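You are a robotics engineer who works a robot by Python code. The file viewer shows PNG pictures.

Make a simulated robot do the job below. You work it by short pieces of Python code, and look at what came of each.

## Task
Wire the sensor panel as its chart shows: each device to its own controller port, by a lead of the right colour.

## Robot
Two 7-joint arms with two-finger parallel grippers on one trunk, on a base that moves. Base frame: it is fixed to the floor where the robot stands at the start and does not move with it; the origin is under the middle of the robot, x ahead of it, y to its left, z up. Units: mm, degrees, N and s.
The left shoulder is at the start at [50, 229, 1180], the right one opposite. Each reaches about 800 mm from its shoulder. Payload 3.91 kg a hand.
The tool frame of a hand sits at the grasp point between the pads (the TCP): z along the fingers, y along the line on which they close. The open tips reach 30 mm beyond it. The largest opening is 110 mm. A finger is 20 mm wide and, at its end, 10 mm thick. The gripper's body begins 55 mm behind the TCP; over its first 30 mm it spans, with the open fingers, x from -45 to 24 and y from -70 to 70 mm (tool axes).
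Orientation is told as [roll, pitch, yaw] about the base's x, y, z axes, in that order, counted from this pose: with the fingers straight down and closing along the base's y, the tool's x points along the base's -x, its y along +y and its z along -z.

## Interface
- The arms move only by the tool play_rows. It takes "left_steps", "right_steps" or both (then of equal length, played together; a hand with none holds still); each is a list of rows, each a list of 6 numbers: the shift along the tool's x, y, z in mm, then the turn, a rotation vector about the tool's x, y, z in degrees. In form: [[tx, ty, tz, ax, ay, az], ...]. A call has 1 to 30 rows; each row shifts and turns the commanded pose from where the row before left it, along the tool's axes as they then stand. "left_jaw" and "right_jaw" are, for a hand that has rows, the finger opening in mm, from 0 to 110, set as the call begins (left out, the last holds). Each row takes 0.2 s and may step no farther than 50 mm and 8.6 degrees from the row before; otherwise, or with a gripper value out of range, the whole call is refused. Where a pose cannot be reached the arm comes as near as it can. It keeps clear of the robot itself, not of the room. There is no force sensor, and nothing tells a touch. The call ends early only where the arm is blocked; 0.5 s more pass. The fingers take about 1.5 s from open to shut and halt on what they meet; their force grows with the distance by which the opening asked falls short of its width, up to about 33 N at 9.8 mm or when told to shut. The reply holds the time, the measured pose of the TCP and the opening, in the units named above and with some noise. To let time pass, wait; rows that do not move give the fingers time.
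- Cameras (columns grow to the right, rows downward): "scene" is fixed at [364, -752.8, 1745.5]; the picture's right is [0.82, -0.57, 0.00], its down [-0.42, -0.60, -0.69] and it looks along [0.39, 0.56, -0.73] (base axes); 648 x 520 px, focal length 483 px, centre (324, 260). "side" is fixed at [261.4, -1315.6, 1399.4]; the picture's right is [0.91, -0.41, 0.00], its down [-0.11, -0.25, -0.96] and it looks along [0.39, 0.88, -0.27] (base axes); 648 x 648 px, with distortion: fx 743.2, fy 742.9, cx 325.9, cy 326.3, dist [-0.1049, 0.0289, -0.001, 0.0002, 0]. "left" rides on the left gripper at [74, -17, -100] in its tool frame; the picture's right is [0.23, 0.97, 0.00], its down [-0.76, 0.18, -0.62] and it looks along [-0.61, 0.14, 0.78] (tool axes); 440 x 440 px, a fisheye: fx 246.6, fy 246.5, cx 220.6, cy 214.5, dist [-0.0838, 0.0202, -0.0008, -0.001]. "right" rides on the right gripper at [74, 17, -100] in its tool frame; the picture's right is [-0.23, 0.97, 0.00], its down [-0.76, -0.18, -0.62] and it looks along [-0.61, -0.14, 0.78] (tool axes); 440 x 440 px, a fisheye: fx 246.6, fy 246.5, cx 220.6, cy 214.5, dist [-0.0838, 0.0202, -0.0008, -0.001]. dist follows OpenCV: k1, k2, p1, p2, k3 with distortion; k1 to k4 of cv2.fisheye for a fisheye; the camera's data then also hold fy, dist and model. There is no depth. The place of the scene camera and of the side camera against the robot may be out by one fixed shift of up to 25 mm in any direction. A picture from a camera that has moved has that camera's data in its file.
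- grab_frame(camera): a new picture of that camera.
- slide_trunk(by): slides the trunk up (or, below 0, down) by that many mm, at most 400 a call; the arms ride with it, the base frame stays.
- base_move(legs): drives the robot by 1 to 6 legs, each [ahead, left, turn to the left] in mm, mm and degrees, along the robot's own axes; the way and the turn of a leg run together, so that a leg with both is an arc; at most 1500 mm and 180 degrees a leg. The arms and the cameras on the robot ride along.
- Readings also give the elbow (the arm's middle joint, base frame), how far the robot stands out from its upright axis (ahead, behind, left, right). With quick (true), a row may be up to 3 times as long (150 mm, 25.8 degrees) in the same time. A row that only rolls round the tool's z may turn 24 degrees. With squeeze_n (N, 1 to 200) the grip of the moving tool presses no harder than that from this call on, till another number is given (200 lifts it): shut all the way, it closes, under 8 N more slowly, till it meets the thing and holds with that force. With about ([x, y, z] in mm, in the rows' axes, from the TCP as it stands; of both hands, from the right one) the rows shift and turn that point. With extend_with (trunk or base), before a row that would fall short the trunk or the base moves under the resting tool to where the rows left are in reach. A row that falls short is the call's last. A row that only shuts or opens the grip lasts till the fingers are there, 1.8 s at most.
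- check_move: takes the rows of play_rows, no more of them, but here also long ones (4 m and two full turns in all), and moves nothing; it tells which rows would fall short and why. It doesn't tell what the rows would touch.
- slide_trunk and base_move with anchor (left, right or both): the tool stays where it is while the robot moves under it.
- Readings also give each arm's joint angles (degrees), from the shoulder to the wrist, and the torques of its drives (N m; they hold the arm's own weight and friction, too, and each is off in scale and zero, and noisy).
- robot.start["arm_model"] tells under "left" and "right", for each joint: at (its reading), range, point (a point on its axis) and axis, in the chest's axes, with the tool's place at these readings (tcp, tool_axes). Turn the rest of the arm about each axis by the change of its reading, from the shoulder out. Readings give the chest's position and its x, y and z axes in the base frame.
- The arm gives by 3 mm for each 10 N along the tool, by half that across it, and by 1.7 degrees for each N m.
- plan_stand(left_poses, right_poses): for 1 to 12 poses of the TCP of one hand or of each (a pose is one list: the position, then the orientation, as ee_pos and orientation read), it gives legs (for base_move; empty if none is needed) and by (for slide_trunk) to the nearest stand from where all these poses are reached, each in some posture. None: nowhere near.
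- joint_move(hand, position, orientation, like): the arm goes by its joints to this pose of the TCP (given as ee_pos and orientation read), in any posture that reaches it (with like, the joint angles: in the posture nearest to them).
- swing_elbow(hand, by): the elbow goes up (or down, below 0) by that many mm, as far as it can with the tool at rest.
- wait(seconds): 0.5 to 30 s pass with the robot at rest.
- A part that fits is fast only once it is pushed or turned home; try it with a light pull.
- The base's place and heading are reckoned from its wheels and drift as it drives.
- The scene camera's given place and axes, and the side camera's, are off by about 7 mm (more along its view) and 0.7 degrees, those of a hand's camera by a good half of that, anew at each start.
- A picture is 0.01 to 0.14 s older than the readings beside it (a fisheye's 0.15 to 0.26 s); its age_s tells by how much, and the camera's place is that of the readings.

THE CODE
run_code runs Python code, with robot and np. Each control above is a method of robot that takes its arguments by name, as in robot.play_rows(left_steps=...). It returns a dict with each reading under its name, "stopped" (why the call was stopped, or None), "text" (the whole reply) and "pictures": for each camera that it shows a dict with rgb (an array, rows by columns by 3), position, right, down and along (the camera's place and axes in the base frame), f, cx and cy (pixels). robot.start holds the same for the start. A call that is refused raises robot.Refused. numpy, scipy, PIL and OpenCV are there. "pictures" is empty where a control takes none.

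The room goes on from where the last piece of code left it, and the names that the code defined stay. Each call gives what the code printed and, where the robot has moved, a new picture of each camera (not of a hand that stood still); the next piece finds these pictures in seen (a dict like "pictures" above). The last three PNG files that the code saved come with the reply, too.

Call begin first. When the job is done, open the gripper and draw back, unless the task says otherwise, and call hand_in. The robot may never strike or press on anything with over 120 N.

Request:
begin()

```text
The code runs in /workdir/runs/start0.
time_s: 0.0
left_ee_pos: [469.8, 107.1, 1323.6]
left_orientation: [0.0, -0.1, 0.1]
left_width: 109.9
left_joint angles: [130.5, 16.7, -93.9, 60.1, -58.6, 115.2, -130.7]
left_joint torques: [15.59, -0.78, 3.89, -1.91, 0.04, 0.19, 0.03]
left_elbow: [280.3, 296.4, 1374.4]
right_ee_pos: [358.3, -209.6, 1321.4]
right_orientation: [0.1, 0.1, 0.1]
right_width: 110.0
right_joint angles: [142.9, 42.2, -98.3, 91.6, -48.2, 115.2, -123.8]
right_joint torques: [9.87, -3.04, 3.85, -3.87, 0.03, 0.11, 0.03]
right_elbow: [196.6, -424.7, 1371.6]
trunk travel left (down, up): [-400.0, 103.0]
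robot x, y, heading: [-1.3, 0.6, -0.2]
stands out: [516.0, 295.0, 364.0, 489.0]
chest position: [0.2, -0.2, 1179.2]
chest axes: [[1.0, 0.0, 0.0], [0.0, 1.0, 0.0], [0.0, 0.0, 1.0]]
at 0 s; pictures: scene, right, left, side
```

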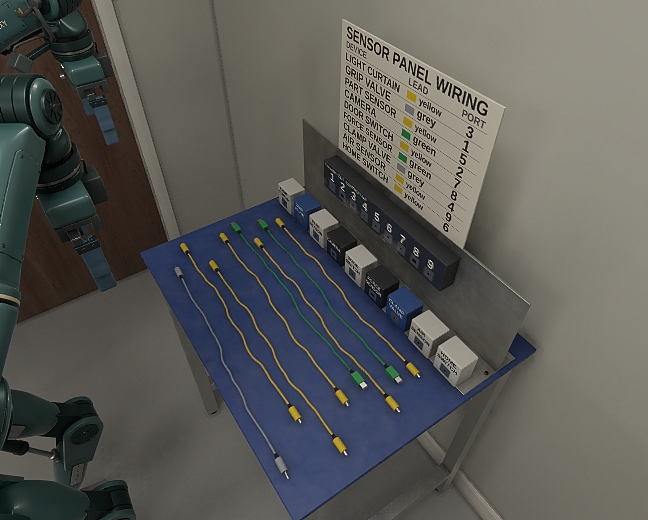

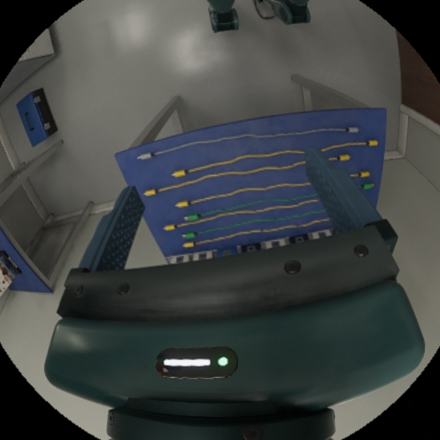

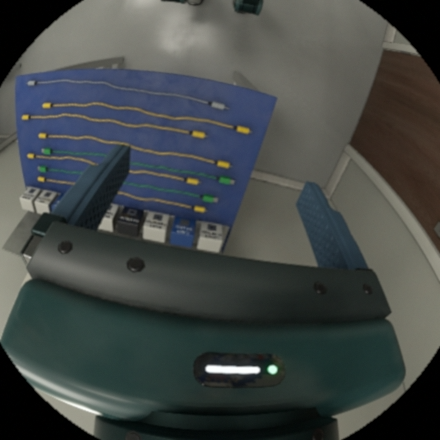

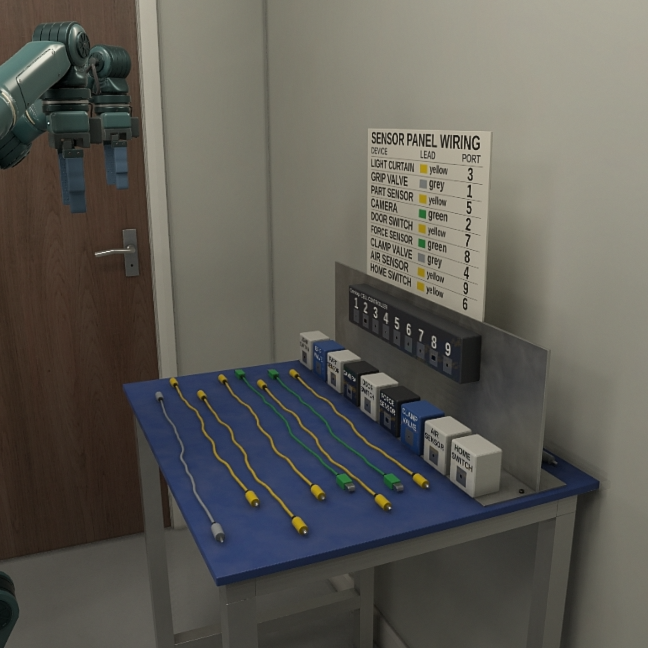

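```python
from PIL import Image
import cv2, json, time
print(robot.start.keys())
print(json.dumps(robot.start['arm_model'], default=lambda o:o.tolist())[:3000])
P=robot.start['pictures']
for k,v in P.items(): print(k,{a:b for a,b in v.items() if a!='rgb'})
def crop(p,box,s,name):
    im=Image.fromarray(p['rgb'] if isinstance(p,dict) else p).crop(box); im=im.resize((int(im.width*s),int(im.height*s)),Image.LANCZOS); im.save(name)
crop(P['side'],(280,110,620,520),3,'a.png')
crop(P['scene'],(130,100,560,520),2.5,'b.png')
```

```text
dict_keys(['stopped', 'text', 'time_s', 'left_ee_pos', 'left_orientation', 'left_width', 'left_joint angles', 'left_joint torques', 'left_elbow', 'right_ee_pos', 'right_orientation', 'right_width', 'right_joint angles', 'right_joint torques', 'right_elbow', 'trunk travel left (down, up)', 'robot x, y, heading', 'stands out', 'chest position', 'chest axes', 'pictures', 'arm_model'])
{"left": {"at": [130.47, 16.68, -93.89, 60.08, -58.58, 115.16, -130.7], "range": [[-66.0, 170.0], [-23.0, 147.0], [-147.0, 147.0], [2.0, 144.0], [-164.0, 164.0], [-115.0, 115.0], [-172.0, 172.0]], "point": [[50.0, 164.6, 0.0], [50.0, 229.0, 0.0], [117.8, 255.7, 57.8], [281.2, 298.9, 195.4], [347.9, 247.6, 245.8], [468.3, 107.9, 332.8], [468.4, 107.8, 277.8]], "axis": [[0.0, -1.0, 0.0], [-0.649, 0.0, 0.7608], [-0.7287, -0.2871, -0.6217], [0.6327, 0.065, -0.7717], [-0.5906, 0.6851, -0.4265], [0.7573, 0.6531, 0.0004], [-0.0013, 0.0008, 1.0]], "slides": [false, false, false, false, false, false, false], "tcp": [468.6, 107.7, 142.8], "tool_axes": [[-1.0, -0.0012, -0.0013], [-0.0012, 1.0, -0.0008], [0.0013, -0.0008, -1.0]]}, "right": {"at": [142.86, 42.21, -98.32, 91.6, -48.25, 115.16, -123.82], "range": [[-66.0, 170.0], [-23.0, 147.0], [-147.0, 147.0], [2.0, 144.0], [-164.0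, 164.0], [-115.0, 115.0], [-172.0, 172.0]], "point": [[50.0, -164.6, 0.0], [50.0, -229.0, 0.0], [91.6, -291.5, 54.9], [199.0, -422.6, 191.9], [256.6, -363.5, 244.8], [359.4, -210.2, 331.7], [359.4, -210.2, 276.7]], "axis": [[0.0, -1.0, 0.0], [0.7972, 0.0, -0.6037], [0.4472, -0.6718, 0.5905], [-0.7301, 0.1072, 0.6749], [0.504, 0.7514, 0.4259], [-0.8304, 0.5571, -0.0002], [0.0006, 0.0005, -1.0]], "slides": [false, false, false, false, false, false, false], "tcp": [359.5, -210.1, 141.7], "tool_axes": [[-1.0, 0.0006, -0.0006], [0.0006, 1.0, 0.0006], [0.0006, 0.0005, -1.0]]}}
scene {'position': array([ 364. , -752.8, 1745.5]), 'right': array([ 0.8208, -0.5712,  0.    ]), 'down': array([-0.4155, -0.5971, -0.6862]), 'along': array([ 0.392 ,  0.5632, -0.7274]), 'f': 483.4, 'cx': 324.0, 'cy': 260.0, 'age_s': 0.117}
right {'position': array([ 285.6, -192.9, 1422.8]), 'right': array([0.2289, 0.9734, 0.0024]), 'down': array([ 0.7603, -0.1802,  0.6242]), 'along': array([ 0.6081, -0.141 , -0.7813]), 'f': 246.6, 'cx': 220.6, 'cy': 214.5, 'fy': 246.5, 'dist': array([-0.0838,  0.0202, -0.0008, -0.001 ]), 'model': 'fisheye', 'age_s': 0.182}
left {'position': array([ 393.8,   90. , 1423. ]), 'right': array([-0.2295,  0.9733, -0.0016]), 'down': array([0.76  , 0.1802, 0.6244]), 'along': array([ 0.608 ,  0.1421, -0.7811]), 'f': 246.6, 'cx': 220.6, 'cy': 214.5, 'fy': 246.5, 'dist': array([-0.0838,  0.0202, -0.0008, -0.001 ]), 'model': 'fisheye', 'age_s': 0.179}
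side {'position': array([  261.4, -1315.6,  1399.4]), 'right': array([ 0.9122, -0.4097,  0.    ]), 'down': array([-0.1124, -0.2503, -0.9616]), 'along': array([ 0.394 ,  0.8772, -0.2744]), 'f': 743.2, 'cx': 325.9, 'cy': 326.3, 'fy': 742.9, 'dist': array([-0.1049,  0.0289, -0.001 ,  0.0002,  0.    ]), 'model': 'radial', 'age_s': 0.065}
at 0 s; pictures: a.png, b.png
```

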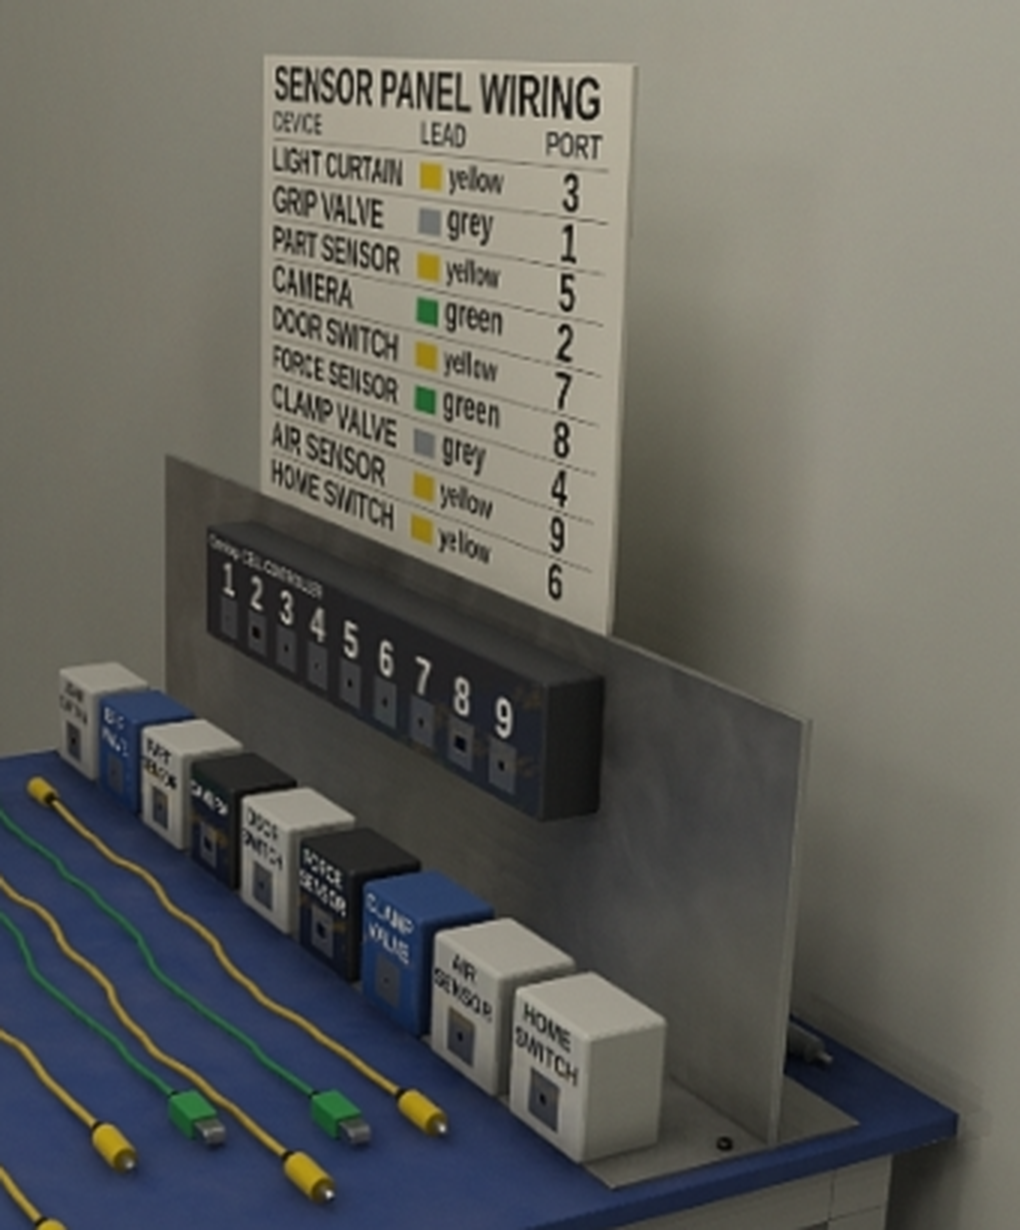

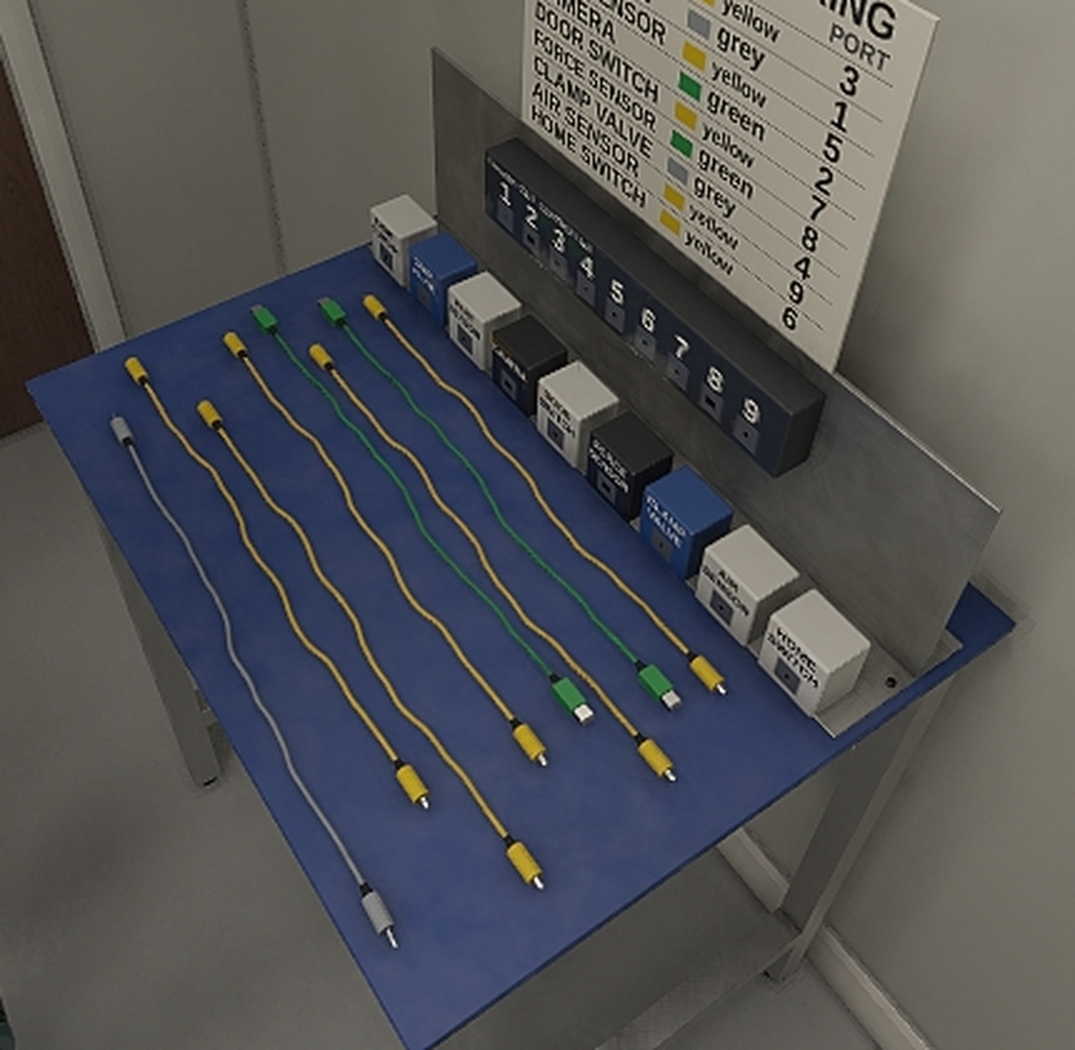

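```python
lib = r'''
import numpy as np, cv2, json, time
from PIL import Image, ImageDraw
from scipy.spatial.transform import Rotation as Rot, Slerp
np.set_printoptions(precision=2, suppress=True, linewidth=150)
R0=np.diag([-1.,1,-1])
def o2R(o): return Rot.from_euler('xyz',o,degrees=True).as_matrix()@R0
def R2o(R): return Rot.from_matrix(R@R0).as_euler('xyz',degrees=True)
def camR(p):
    M=np.array([p['right'],p['down'],p['along']],float).T
    u,s,vt=np.linalg.svd(M); return u@vt
def Kof(p): return np.array([[p['f'],0,p['cx']],[0,p.get('fy',p['f']),p['cy']],[0,0,1.]])
def camray(p,uv):
    uv=np.array(uv,float).reshape(-1,1,2); K=Kof(p); m=p.get('model')
    if m=='fisheye':
        x=(uv[:,0,0]-K[0,2])/K[0,0]; y=(uv[:,0,1]-K[1,2])/K[1,1]; td=np.hypot(x,y); k=p['dist']; t=td.copy()
        for _ in range(15):
            f=t*(1+k[0]*t**2+k[1]*t**4+k[2]*t**6+k[3]*t**8)-td
            df=1+3*k[0]*t**2+5*k[1]*t**4+7*k[2]*t**6+9*k[3]*t**8
            t=t-f/df
        s=np.sin(t)/np.maximum(td,1e-9)
        d=np.stack([x*s,y*s,np.cos(t)],1)
    else:
        n=cv2.undistortPoints(uv,K,np.array(p['dist'],float) if m=='radial' else None).reshape(-1,2)
        d=np.c_[n,np.ones(len(n))]; d/=np.linalg.norm(d,axis=1)[:,None]
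    return d
def ray(p,uv):
    d=camray(p,uv)@camR(p).T
    return d[0] if np.ndim(uv)==1 else d
def projc(p,Xc):
    K=Kof(p); m=p.get('model')
    if m=='fisheye':
        r=np.hypot(Xc[:,0],Xc[:,1]); t=np.arctan2(r,Xc[:,2]); k=p['dist']
        td=t*(1+k[0]*t**2+k[1]*t**4+k[2]*t**6+k[3]*t**8); s=td/np.maximum(r,1e-9)
        return np.stack([K[0,0]*Xc[:,0]*s+K[0,2],K[1,1]*Xc[:,1]*s+K[1,2]],1)
    x=Xc[:,0]/Xc[:,2]; y=Xc[:,1]/Xc[:,2]
    if m=='radial':
        k1,k2,p1,p2,k3=p['dist']; r2=x*x+y*y; g=1+k1*r2+k2*r2**2+k3*r2**3
        x,y=x*g+2*p1*x*y+p2*(r2+2*x*x), y*g+p1*(r2+2*y*y)+2*p2*x*y
    return np.stack([K[0,0]*x+K[0,2],K[1,1]*y+K[1,2]],1)
def proj(p,X):
    X1=np.array(X,float).reshape(-1,3)
    uv=projc(p,(X1-p['position'])@camR(p))
    return uv[0] if np.ndim(X)==1 else uv
def tri(obs):
    A=np.zeros((3,3)); b=np.zeros(3)
    for p,uv in obs:
        d=ray(p,uv); M=np.eye(3)-np.outer(d,d); A+=M; b+=M@p['position']
    X=np.linalg.solve(A,b)
    return X,[round(float(np.linalg.norm(proj(p,X)-uv)),1) for p,uv in obs]
def onplane(p,uv,ax,val):
    d=ray(p,uv); o=np.array(p['position'],float)
    if d.ndim==1: return o+d*(val-o[ax])/d[ax]
    return o+d*((val-o[ax])/d[:,ax])[:,None]
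def crop(p,box,s,name=None,pts=None,grid=0):
    im=Image.fromarray(p['rgb'] if isinstance(p,dict) else p).crop(box); im=im.resize((int(im.width*s),int(im.height*s)),Image.BICUBIC)
    d=ImageDraw.Draw(im)
    if grid:
        for u in range((box[0]//grid+1)*grid,box[2],grid):
            x=(u+.5-box[0])*s; d.line([x,0,x,8],fill=(255,0,0)); d.text((x+2,8),str(u),fill=(255,255,0))
        for v in range((box[1]//grid+1)*grid,box[3],grid):
            y=(v+.5-box[1])*s; d.line([0,y,8,y],fill=(255,0,0)); d.text((10,y-5),str(v),fill=(255,255,0))
    if pts is not None:
        for u,v in pts:
            x=(u+.5-box[0])*s; y=(v+.5-box[1])*s; d.ellipse([x-2,y-2,x+2,y+2],outline=(255,0,0))
    if name: im.save(name)
    return im
'''
open('lib1.py','w').write(lib); exec(lib)
sc,sd=P['scene'],P['side']
A=lambda x,y:(280+x/3-.5,110+y/3-.5)
B=lambda x,y:(130+x/2.5-.5,100+y/2.5-.5)
pairs={'home':(A(542,1099),B(787,677)),'air':(A(460,1036),B(722,607)),'force':(A(320,929),B(607,487)),'cam':(A(208,843),B(510,383)),'light':(A(74,741),B(388,256)),
'p9':(A(501,765),B(746,436)),'p8':(A(460,743),B(712,402)),'p2':(A(256,632),B(531,240)),
'tabFR_back':(A(958,1113),B(1015,623)),'tabFL':((123,384),B(26,383)),'plateTR':(A(808,721),B(1000,510)),'plateTL':(A(166,456),B(434,47)),'chartTR':(A(636,66),B(940,14)),'chartTL':(A(264,55),(343,19)),
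'homeTopFR':(A(590,1050),B(822,668)),'homeTopBR':(A(665,1022),B(869,643)),'homeBotFR':(A(585,1160),B(813,715)),'ctrlTFR':(A(547,685),B(790,418)),'ctrlBFR':(A(540,820),B(778,476)),'ctrlTBR':(A(604,676),B(823,399)),'basecorner':(A(612,1189),B(835,736)),'baseback':(A(857,1123),B(962,646)),
'greyR':((221,541),B(394,945))}
for k,(a,b) in pairs.items(): print(k,*tri([(sd,a),(sc,b)]))
```

```text
home [ 861.74 -472.03  872.23] [1.5, 1.1]
air [ 864.19 -390.78  871.59] [1.1, 0.9]
force [ 865.81 -231.14  872.11] [0.8, 0.6]
cam [870.94 -67.92 869.97] [0.5, 0.4]
light [875.38 174.35 867.92] [0.4, 0.3]
p9 [ 922.46 -329.98  998.56] [1.2, 0.9]
p8 [ 925.3  -284.26  997.61] [0.6, 0.5]
p2 [928.06 -20.98 996.97] [0.7, 0.6]
tabFR_back [1080.04 -539.24  845.66] [2.5, 1.9]
tabFL [474.96 248.7  835.75] [1.1, 0.9]
plateTR [ 964.03 -527.14 1075.64] [1.7, 1.5]
plateTL [ 976.16  224.34 1071.44] [0.2, 0.1]
chartTR [ 967.13 -361.62 1377.86] [0.2, 0.2]
chartTL [ 967.07   49.5  1376.56] [0.5, 0.5]
homeTopFR [ 872.08 -493.43  906.5 ] [2.4, 1.8]
homeTopBR [ 911.52 -501.91  917.68] [1.8, 1.4]
homeBotFR [ 866.93 -503.14  851.38] [2.1, 1.6]
ctrlTFR [ 922.7  -367.85 1054.92] [1.9, 1.6]
ctrlBFR [ 927.34 -365.58  977.79] [0.3, 0.2]
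ctrlTBR [ 958.71 -368.39 1055.41] [2.2, 1.8]
basecorner [ 869.67 -524.91  845.94] [1.3, 0.9]
baseback [1020.32 -528.82  849.04] [2.0, 1.5]
greyR [ 488.73 -460.38  848.6 ] [1.1, 0.9]
at 0 s; pictures: none, as the robot has not moved
```

```python
for n,uv in {'FL':(141,253),'FR':(298,522)}.items(): print(n,onplane(sc,uv,2,840))
print('FR side',onplane(sd,(217,580),2,840))
print('legFL',onplane(sc,(212,414),2,0),'legBR',onplane(sc,(442,491),2,0))
print('wheel',onplane(sc,(100,425),2,200),onplane(sc,(130,490),2,200),onplane(sc,(100,425),2,300))
print('wall', onplane(sc,(470,503),2,0),onplane(sc,(425,440),2,80))
rs=[robot.wait(seconds=0.5) for i in range(8)]
for k in ['left_ee_pos','left_orientation','right_ee_pos','left_joint angles','left_joint torques','robot x, y, heading','chest position','left_width']:
    a=np.array([r[k] for r in rs]); print(k,a.mean(0),a.std(0))
print(rs[0].keys()); print(rs[0]['left_ee_pos'])
g=robot.grab_frame(camera='right'); print(g.keys(), g['text'])
crop(P['right'],(0,0,440,300),2.5,'a.png'); crop(P['left'],(0,0,440,300),2.5,'b.png')
```

```text
FL [474.13 241.82 840.  ]
FR [ 465.01 -530.14  840.  ]
FR side [ 463.14 -532.26  840.  ]
legFL [492.12 179.61  -0.  ] legBR [1015.33 -523.79    0.  ]
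wheel [154.77 250.22 200.  ] [165.86  -7.31 200.  ] [168.31 185.32 300.  ]
wall [1065.58 -605.41    0.  ] [1056.62 -377.41   80.  ]
left_ee_pos [ 469.8  107.1 1323.6] [0. 0. 0.]
left_orientation [-0.07 -0.1   0.1 ] [0.04 0.   0.  ]
right_ee_pos [ 358.3 -209.6 1321.4] [0. 0. 0.]
left_joint angles [ 130.5   16.7  -93.9   60.1  -58.6  115.2 -130.7] [0. 0. 0. 0. 0. 0. 0.]
left_joint torques [15.49 -0.7   4.11 -2.14 -0.01  0.13  0.08] [0.2  0.19 0.11 0.19 0.03 0.05 0.03]
robot x, y, heading [-1.3  0.6 -0.2] [0. 0. 0.]
chest position [   0.2   -0.2 1179.2] [0. 0. 0.]
left_width 109.9 0.0
dict_keys(['stopped', 'text', 'time_s', 'left_ee_pos', 'left_orientation', 'left_width', 'left_joint angles', 'left_joint torques', 'left_elbow', 'right_ee_pos', 'right_orientation', 'right_width', 'right_joint angles', 'right_joint torques', 'right_elbow', 'trunk travel left (down, up)', 'robot x, y, heading', 'stands out', 'chest position', 'chest axes', 'pictures'])
[469.8, 107.1, 1323.6]
dict_keys(['stopped', 'text', 'taken', 'pictures']) taken
at 4 s; pictures: scene, side, a.png, b.png
```

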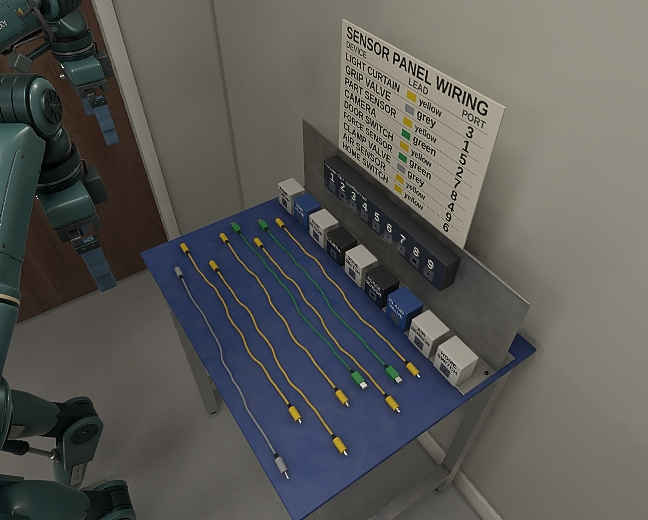

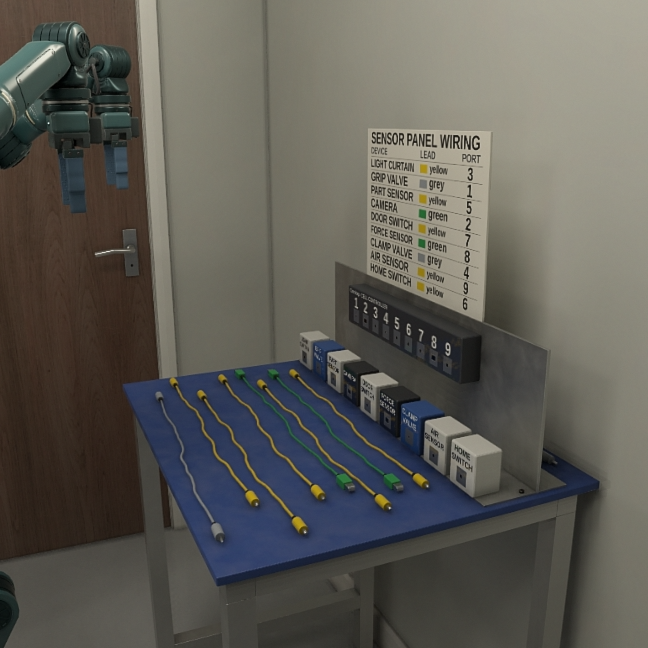

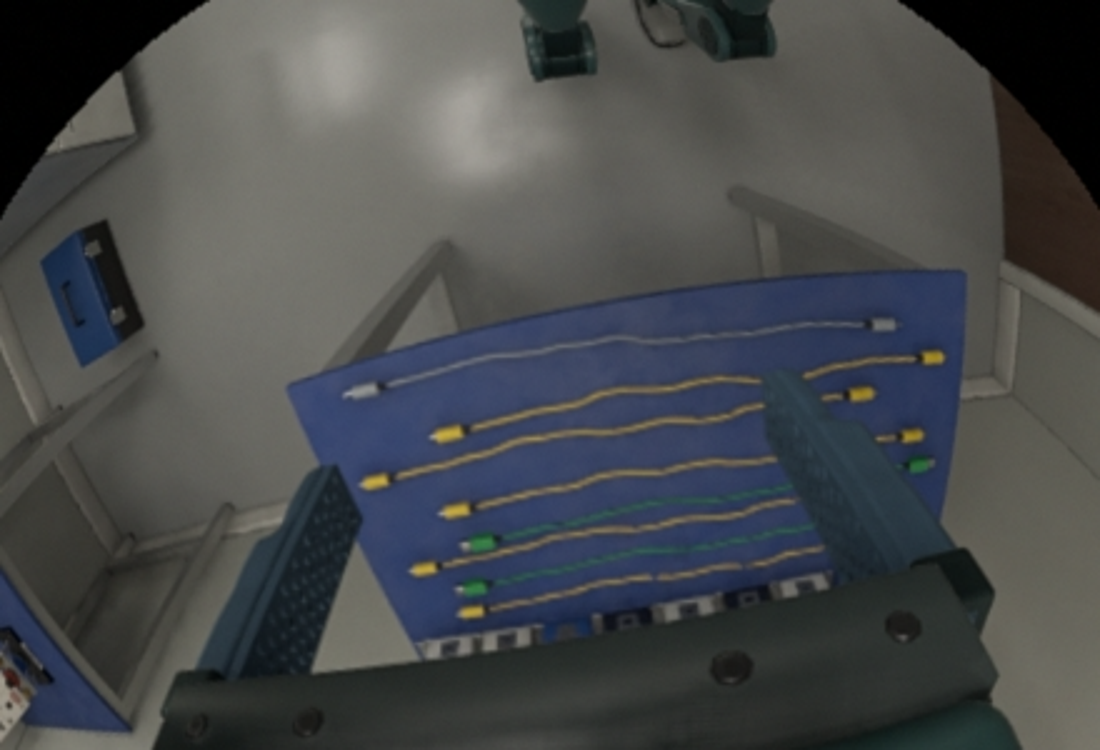

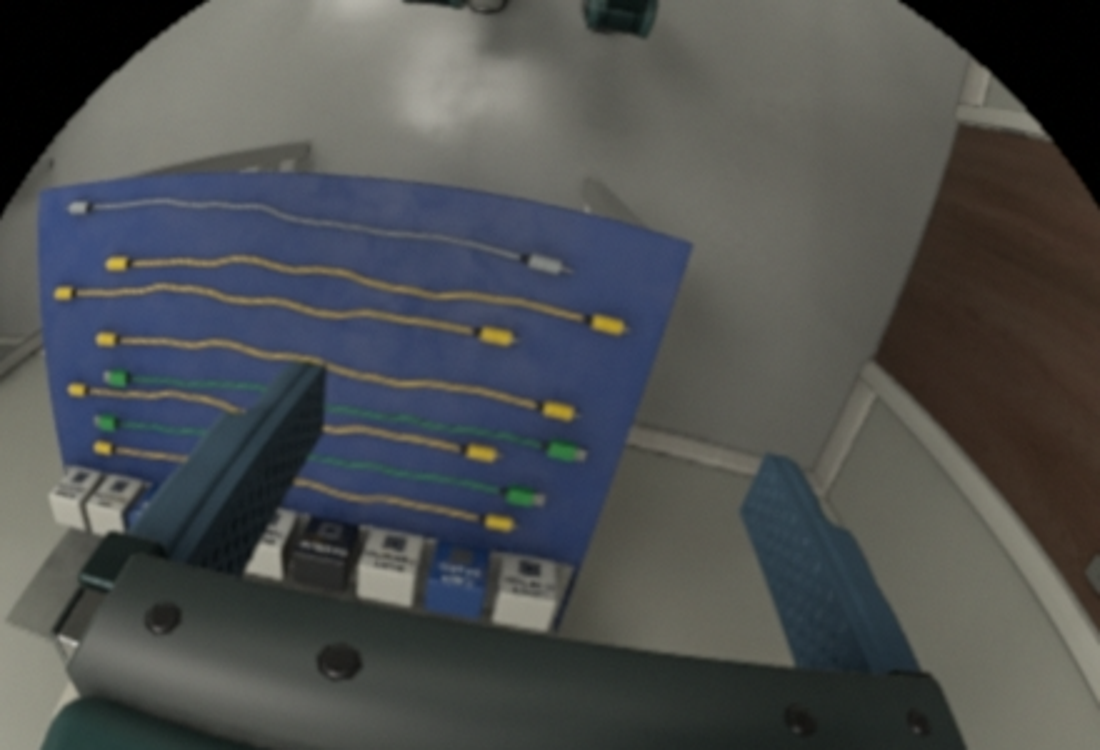

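```python
lib2 = r'''
from scipy.optimize import least_squares
AM=robot.start['arm_model']
def rotm(ax,a):
    x,y,z=ax; c=np.cos(a); s=np.sin(a); C=1-c
    return np.array([[c+x*x*C,x*y*C-z*s,x*z*C+y*s],[y*x*C+z*s,c+y*y*C,y*z*C-x*s],[z*x*C-y*s,z*y*C+x*s,c+z*z*C]])
_AM={h:dict(at=np.array(m['at']),pt=np.array(m['point'],float),ax=np.array([np.array(a)/np.linalg.norm(a) for a in m['axis']]),tcp=np.array(m['tcp'],float),Rt=np.array(m['tool_axes']).T,rg=np.array(m['range'],float)) for h,m in AM.items()}
def fk(h,q,full=False):
    m=_AM[h]; R=np.eye(3); t=np.zeros(3); pts=[];axs=[]
    for i in range(7):
        pts.append(R@m['pt'][i]+t); axs.append(R@m['ax'][i])
        Ri=rotm(m['ax'][i],np.radians(q[i]-m['at'][i])); t=t+R@(m['pt'][i]-Ri@m['pt'][i]); R=R@Ri
    p=R@m['tcp']+t; Rt=R@m['Rt']
    if full: return p,Rt,np.array(pts),np.array(axs)
    return p,Rt
def jac(h,q):
    p,Rt,pts,axs=fk(h,q,True)
    return np.vstack([np.cross(axs,p-pts).T,axs.T]),p,Rt
def ik(h,p,R,q0,it=60,marg=3,center=0.0):
    m=_AM[h]; q=np.array(q0,float); lo=m['rg'][:,0]+marg; hi=m['rg'][:,1]-marg; mid=(lo+hi)/2; W=200.
    for k in range(it):
        J,pp,RR=jac(h,q); e=np.r_[p-pp,W*Rot.from_matrix(R@RR.T).as_rotvec()]; J=J.copy(); J[3:]*=W
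        if np.linalg.norm(e)<0.05 and (center==0 or k>it//2): break
        Ji=J.T@np.linalg.inv(J@J.T+100*np.eye(6)); dq=Ji@e
        if center and k<=it//2:
            x=(q-mid)/(hi-lo)*2; dq+= -(np.eye(7)-np.linalg.pinv(J)@J)@(x**3)*center
        n=np.abs(dq).max(); 
        if n>0.3: dq*=0.3/n
        q=np.clip(q+np.degrees(dq),lo,hi)
    pp,RR=fk(h,q)
    return q,np.linalg.norm(np.r_[p-pp,W*Rot.from_matrix(R@RR.T).as_rotvec()])
def Rtool(heading,tilt,roll=0):
    # camera on top; fingers point along heading (deg from +x), tilted 'tilt' from straight down
    t=np.radians(tilt); z=np.array([np.sin(t),0,-np.cos(t)]); x=np.array([np.cos(t),0,np.sin(t)]); y=np.cross(z,x)
    return rotm([0,0,1],np.radians(heading))@rotm([1,0,0],np.radians(roll))@np.array([x,y,z]).T
def iks(h,p,R,chest,n=12,seed=0):
    rng=np.random.default_rng(seed); m=_AM[h]; out=[]
    for i in range(n):
        q0=np.array([rng.uniform(0,110),rng.uniform(0,70),rng.uniform(-100,30),rng.uniform(30,110),rng.uniform(-120,120),rng.uniform(-80,80),rng.uniform(-150,150)])
        q,e=ik(h,np.array(p)-chest,R,q0,center=0.3)
        if e<0.5:
            mg=np.minimum(q-m['rg'][:,0],m['rg'][:,1]-q).min()
            if not any(np.abs(q-o[0]).max()<25 for o in out): out.append((q,mg,fk(h,q,True)[2][3]+chest))
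    return sorted(out,key=lambda o:-o[1])
'''
open('lib2.py','w').write(lib2); exec(lib2)
for h in ['left','right']:
    p,R,pts,axs=fk(h,np.zeros(7),True); print(h,p,R,pts,axs,sep='\n')
ch=np.array([280,-150,1230.])
for h,p,R in [('left',[830,174,890],Rtool(0,45)),('left',[830,-150,890],Rtool(0,45)),('left',[890,-150,1015],Rtool(0,45)),('right',[830,-470,890],Rtool(0,45)),('right',[830,-150,890],Rtool(0,45)),
   ('left',[780,160,865],Rtool(90,45)),('left',[500,160,865],Rtool(90,45)),('right',[780,160,865],Rtool(90,45)),('right',[500,160,865],Rtool(90,45))]:
    print(h,p)
    for o in iks(h,p,R,ch): print('   ',o[0].round(),round(o[1]),o[2].round())
```

```text
left
[  49.89  229.08 -799.98]
[[-1.  0. -0.]
 [ 0.  1. -0.]
 [ 0. -0. -1.]]
[[  50.    164.6     0.  ]
 [  50.    229.      0.  ]
 [  49.97  229.    -93.01]
 [  69.96  229.01 -310.03]
 [  49.98  229.04 -406.06]
 [  49.94  229.06 -609.98]
 [  49.87  229.07 -664.98]]
[[ 0. -1.  0.]
 [ 1.  0. -0.]
 [ 0. -0.  1.]
 [-0. -1. -0.]
 [ 0. -0.  1.]
 [-0. -1. -0.]
 [ 0.  0.  1.]]
right
[  50.13 -228.95 -799.99]
[[-1. -0.  0.]
 [-0.  1.  0.]
 [-0.  0. -1.]]
[[  50.   -164.6     0.  ]
 [  50.   -229.      0.  ]
 [  49.99 -229.02  -93.01]
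 [  70.03 -228.99 -310.01]
 [  50.06 -228.97 -405.98]
 [  50.05 -228.98 -609.99]
 [  50.1  -228.99 -664.99]]
[[ 0. -1.  0.]
 [-1.  0. -0.]
 [ 0.  0. -1.]
 [ 0. -1. -0.]
 [ 0.  0. -1.]
 [ 0. -1. -0.]
 [ 0.  0. -1.]]
left [830, 174, 890]
    [  48.   60.  -74.   98.   26.  -43. -118.] 46 [ 462.  338. 1119.]
    [  35.   57.  -56.   98. -153.   46.   52.] 11 [ 446.  329. 1087.]
    [  19.   46.  -30.   98. -154.   53.   34.] 10 [ 420.  295. 1026.]
    [ 20. -14.  32.  98.   2. -70. 145.] 9 [451.  16. 951.]
left [830, -150, 890]
    [  54.   12.  -81.   85.   11.  -74. -102.] 35 [ 579.  126. 1050.]
    [ 18. -15. -27.  85. 154.  68.  30.] 8 [440.  -9. 953.]
    [  64.   13.  -94.   85. -161.   71.   88.] 3 [ 605.  128. 1094.]
left [890, -150, 1015]
    [  76.   12.  -85.   81.   33.  -75. -105.] 35 [ 629.  122. 1156.]
    [  83.   12.  -95.   81. -141.   71.   81.] 23 [ 635.  122. 1190.]
    [ 36. -20. -20.  81. 158.  80.  22.] 3 [ 517.  -33. 1009.]
right [830, -470, 890]
    [  48.   59.  -74.   98.   26.  -43. -118.] 46 [ 463. -636. 1118.]
    [  36.   56.  -57.   98. -154.   47.   53.] 10 [ 447. -628. 1086.]
    [ 20. -14.  31.  98.   2. -70. 146.] 9 [ 449. -314.  950.]
    [  20.   46.  -31.   98. -155.   53.   35.] 9 [ 422. -594. 1026.]
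right [830, -150, 890]
    [  54.   12.  -81.   85.   11.  -74. -102.] 35 [ 579. -426. 1050.]
    [ 18. -15. -27.  85. 154.  68.  30.] 8 [ 440. -291.  953.]
    [  64.   13.  -94.   85. -161.   71.   88.] 3 [ 605. -428. 1094.]
left [780, 160, 865]
    [  74.   29. -108.   75. -125.   98.  145.] 17 [ 597.  214. 1146.]
    [  26.   -5.   -3.   75.  -49. -101.  -95.] 14 [483.  50. 961.]
    [  62.   31.  -88.   75.   39. -106.  -42.] 9 [ 574.  220. 1100.]
    [ 27. -19.  16.  75. 112.  89.  78.] 4 [483. -17. 977.]
left [500, 160, 865]
    [ -27.   -3.  -10.  131.  -54. -104.  -96.] 11 [206.  59. 946.]
    [-29. -13.  -5. 131. 121.  95.  78.] 10 [203.   7. 956.]
    [  84.   34. -144.  131. -121.   96. -159.] 3 [ 589.  244. 1186.]
right [780, 160, 865]
right [500, 160, 865]
    [  41.  -16.  -94.   79. -144.   47.    9.] 7 [ 520. -274. 1008.]
at 4 s; pictures: none, as the robot has not moved
```

```python
lib3 = r'''
S={}
def upd(r):
    for k,v in r.items():
        if k not in('pictures',): S[k]=v
    if r.get('stopped'): print('STOPPED:',r['stopped'])
    return r
def pose(h): return np.array(S[h+'_ee_pos'],float),o2R(S[h+'_orientation'])
def qs(h): return np.array(S[h+'_joint angles'],float)
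def chest(): return np.array(S['chest position'],float)
def chestR(): return np.array(S['chest axes'],float).T
def mkrows(p0,R0_,wps,v=40,w=8):
    rows=[]; p=p0.copy(); R=R0_.copy()
    for wp in wps:
        p1=np.array(wp[0],float); R1=wp[1] if wp[1] is not None else R
        vv=wp[2] if len(wp)>2 else v
        rv=Rot.from_matrix(R.T@R1).as_rotvec()
        n=int(max(1,np.ceil(np.linalg.norm(p1-p)/vv),np.ceil(np.degrees(np.linalg.norm(rv))/w)))
        dp=(p1-p)/n; dR=Rot.from_rotvec(rv/n).as_matrix()
        for i in range(n):
            rows.append([float(a) for a in np.r_[R.T@dp,np.degrees(rv/n)]]); R=R@dR
        p=p1
    return rows
def play(h,rows,jaw=None,**kw):
    r=None
    for i in range(0,len(rows),30):
        a={h+'_steps':rows[i:i+30]}
        if jaw is not None and i==0: a[h+'_jaw']=jaw
        r=upd(robot.play_rows(**a,**kw))
        if r.get('stopped'): break
    return r
def path(h,wps,v=40,w=8,jaw=None,**kw):
    p,R=pose(h); return play(h,mkrows(p,R,wps,v,w),jaw,**kw)
def mv(h,p,R=None,v=40,w=8,jaw=None,**kw): return path(h,[(p,R)],v,w,jaw,**kw)
def rel(h,d,v=40,**kw):
    p,R=pose(h); return mv(h,p+np.array(d,float),R,v,**kw)
def jaw(h,wd,**kw): return play(h,[[0]*6],wd,**kw)
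def st(h=None):
    for hh in ([h] if h else ['left','right']):
        print(hh,S[hh+'_ee_pos'],S[hh+'_orientation'],'w',S[hh+'_width'],'q',np.round(S[hh+'_joint angles']).astype(int).tolist(),'elb',S[hh+'_elbow'])
    print('chest',S['chest position'],'base',S['robot x, y, heading'],'t',S['time_s'])
def grab(c,n=1):
    ps=[robot.grab_frame(camera=c)['pictures'][c] for i in range(n)]
    p=dict(ps[-1])
    if n>1: p['rgb']=np.clip(np.mean([a['rgb'].astype(float) for a in ps],0)+.5,0,255).astype(np.uint8)
    p['cam']=c
    if c in('left','right'): p['tp'],p['tR']=pose(c); p['q']=qs(c); p['w']=S[c+'_width']
    p['base']=np.array(S['robot x, y, heading'])
    return p
def jm(h,p,R,like=None):
    a=dict(hand=h,position=[float(x) for x in p],orientation=[float(x) for x in R2o(R)])
    if like is not None: a['like']=[float(x) for x in like]
    return upd(robot.joint_move(**a))
'''
open('lib3.py','w').write(lib3); exec(lib3)
upd(rs[-1])
r=upd(robot.play_rows(left_steps=[[0,0,0,0,0,-22.5]]*8,right_steps=[[0,0,0,0,0,22.5]]*8)); print(r['text']); print(r['pictures'].keys())
```

```text
time_s: 6.2
left_ee_pos: [469.9, 107.2, 1323.9]
left_orientation: [0.1, 0.1, -179.6]
left_width: 109.9
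left_joint angles: [146.7, 10.6, -128.1, 60.1, -32.8, 102.6, 36.8]
left_joint torques: [13.93, 0.18, 2.83, -3.32, -0.07, 0.02, 0.11]
left_elbow: [228.4, 270.1, 1431.9]
right_ee_pos: [358.5, -209.9, 1321.4]
right_orientation: [0.2, 0.1, 179.8]
right_width: 110.0
right_joint angles: [157.7, 38.3, -120.0, 91.7, -40.1, 106.6, 46.9]
right_joint torques: [8.44, -3.5, 3.23, -4.83, -0.12, 0.22, 0.03]
right_elbow: [154.5, -407.2, 1412.6]
left joints allow a turn about the tool's z of: [220.0, -140.0]
right joints allow a turn about the tool's z of: [130.0, -220.0]
trunk travel left (down, up): [-400.0, 103.0]
robot x, y, heading: [-1.3, 0.6, -0.2]
stands out: [569.0, 295.0, 345.0, 481.0]
chest position: [0.4, -0.2, 1179.5]
chest axes: [[1.0, 0.0, -0.0002], [0.0, 1.0, 0.0], [0.0002, 0.0, 1.0]]
dict_keys([])
at 6 s; pictures: scene, right, left, side
```

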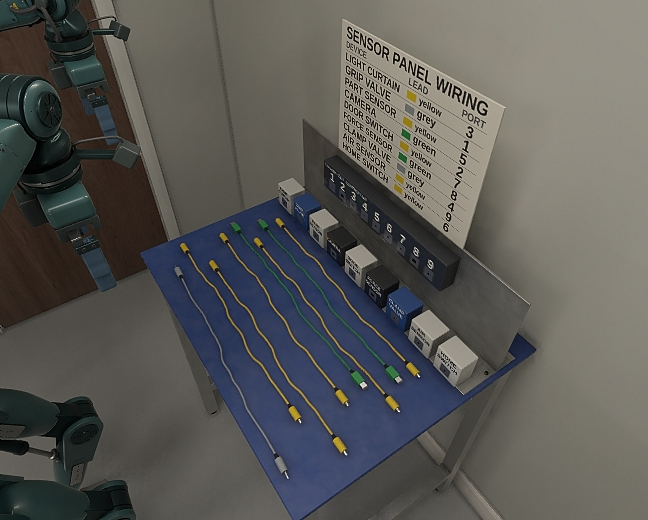

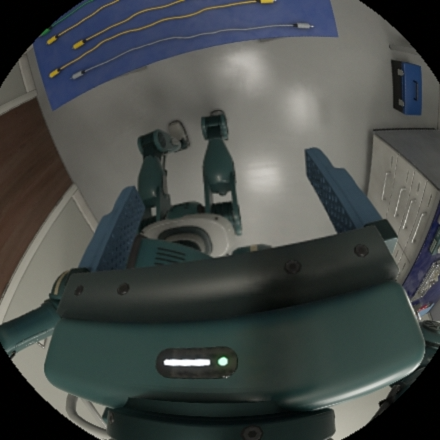

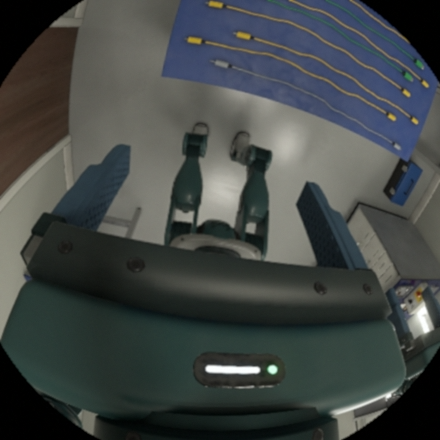

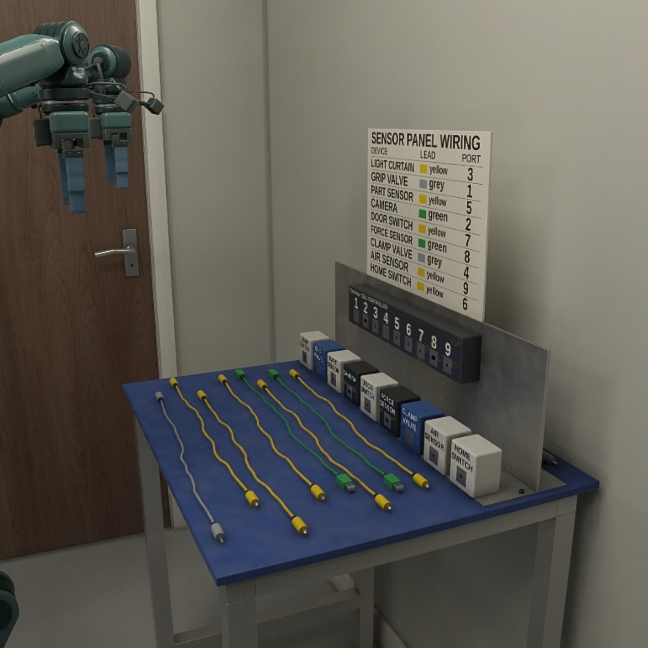

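```python
r=upd(robot.base_move(legs=[[0,-150,0],[200,0,0]])); st()
```

```text
left [668.5, -39.9, 1323.8] [0.0, 0.1, -179.9] w 109.9 q [147, 11, -128, 60, -33, 103, 37] elb [428.9, 124.5, 1431.0]
right [559.5, -357.4, 1322.1] [0.2, 0.1, 179.8] w 110.0 q [158, 38, -120, 92, -40, 107, 47] elb [353.4, -553.4, 1414.1]
chest [200.6, -146.9, 1179.9] base [201.1, -145.0, -0.1] t 9.8
at 10 s; pictures: scene, right, left, side
```

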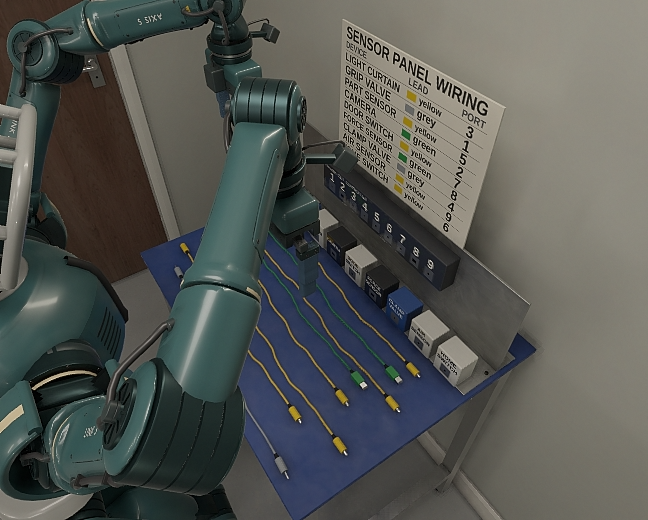

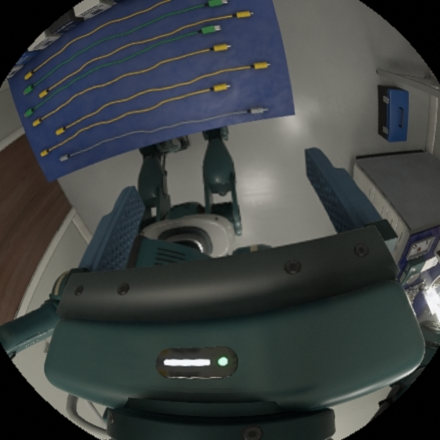

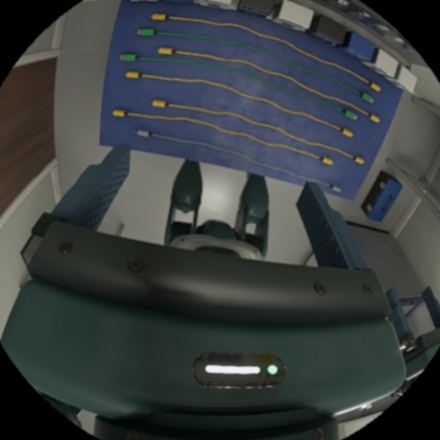

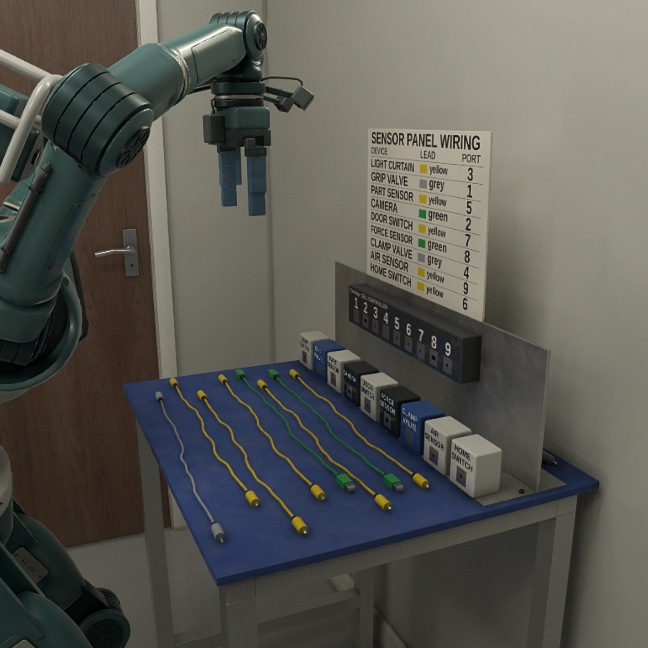

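```python
print(onplane(seen['scene'],(128,312),1,-147), onplane(seen['side'],(84,330),1,-147), onplane(seen['side'],(60,385),1,-147), onplane(seen['side'],(40,520),1,-250), onplane(seen['side'],(128,620),1,-50))
for h,y in [('right',-380),('left',80)]:
    p=np.array([690,y,1130.]); R=Rtool(0,55)
    s=iks(h,p,R,chest()); print([(o[0].round(),round(o[1])) for o in s])
    q=[o[0] for o in s if o[0][5]<0 and o[0][2]<0][0]
    jm(h,p,R,q)
st()
```

```text
[ 376.01 -147.   1081.12] [ 369.07 -147.   1076.44] [ 323.97 -147.    990.88] [ 266.62 -250.    816.81] [403.15 -50.   452.18]
[(array([  78.,   62.,  -64.,  131., -134.,   82.,   65.]), 13), (array([  85.,   63.,  -71.,  131.,   47.,  -80., -113.]), 13), (array([-30., 131.,  33., 131.,  52., -50., -86.]), 13), (array([  40.,  -20.,   11.,  131.,  -17., -111.,  157.]), 3)]
[(array([  80.,   61.,  -65.,  131., -134.,   83.,   66.]), 13), (array([-30., 132.,  34., 131.,  52., -51., -85.]), 13), (array([  86.,   62.,  -72.,  131.,   47.,  -81., -112.]), 13), (array([  40.,  -20.,   10.,  131.,  -18., -111.,  158.]), 3)]
left [690.5, 79.4, 1128.9] [0.0, 55.2, 179.8] w 109.9 q [88, 62, -73, 131, 49, -81, -112] elb [410.2, 346.3, 1175.1]
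right [690.4, -380.1, 1130.2] [-0.3, 55.1, -180.0] w 110.0 q [86, 63, -70, 130, 49, -80, -114] elb [408.4, -643.6, 1166.0]
chest [200.9, -146.4, 1169.9] base [201.4, -145.0, -0.1] t 19.2
at 19 s; pictures: scene, right, left, side
```

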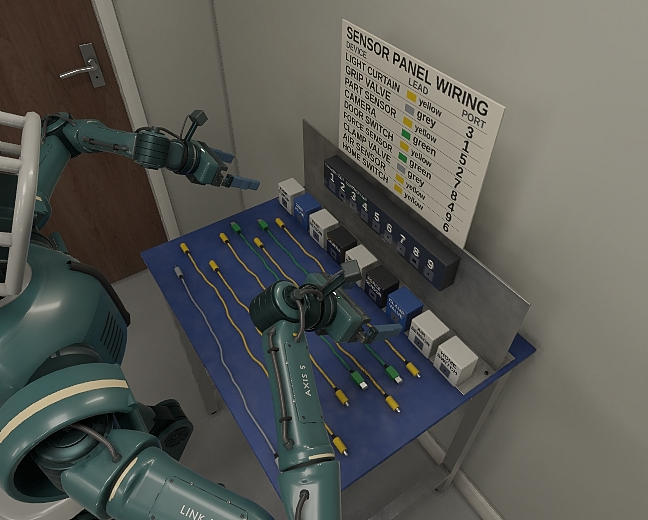

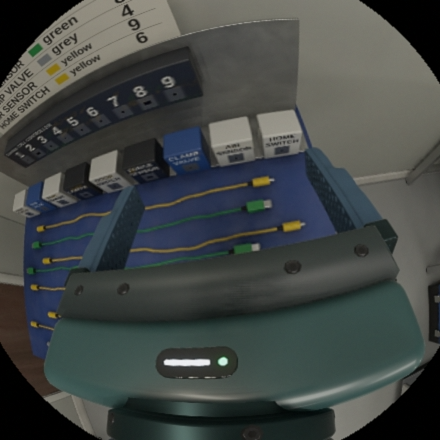

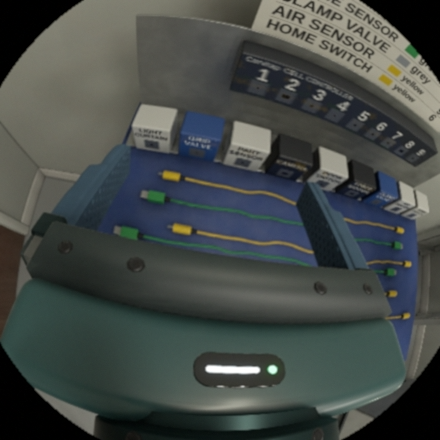

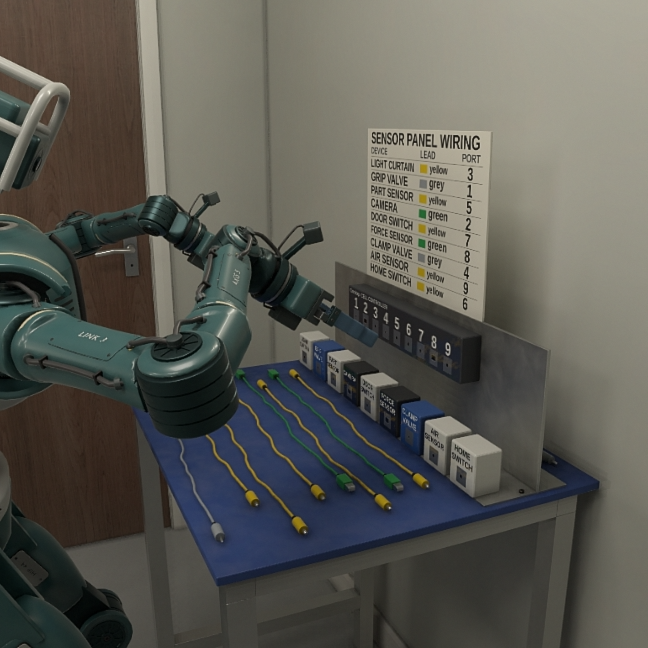

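```python
upd(robot.base_move(legs=[[90,0,0]])); st()
mv('right',[850,-290,1010],Rtool(0,75)); mv('left',[850,-20,1010],Rtool(0,75)); upd(robot.wait(seconds=0.5)); st()
a=grab('right',6); b=grab('left',6)
crop(a,(40,20,400,280),3,'a.png'); crop(b,(40,20,400,280),3,'b.png')
```

```text
left [777.8, 79.9, 1129.7] [0.1, 55.0, 180.1] w 109.9 q [89, 62, -73, 131, 49, -81, -112] elb [501.2, 346.0, 1171.3]
right [779.8, -380.6, 1130.0] [-0.3, 55.1, -180.0] w 110.0 q [86, 63, -70, 130, 49, -80, -114] elb [495.7, -643.0, 1164.3]
chest [288.8, -145.8, 1170.5] base [291.4, -146.9, -0.1] t 20.6
left [850.1, -19.4, 1009.7] [0.0, 74.7, 179.8] w 109.9 q [68, 40, -87, 115, -6, -74, -90] elb [570.6, 266.2, 1087.6]
right [848.5, -291.7, 1009.6] [-0.2, 75.0, 179.4] w 110.0 q [64, 42, -84, 116, -7, -73, -92] elb [557.3, -569.0, 1075.4]
chest [289.1, -147.0, 1179.2] base [291.9, -146.9, -0.1] t 24.2
at 24 s; pictures: scene, right, left, side, a.png, b.png
```

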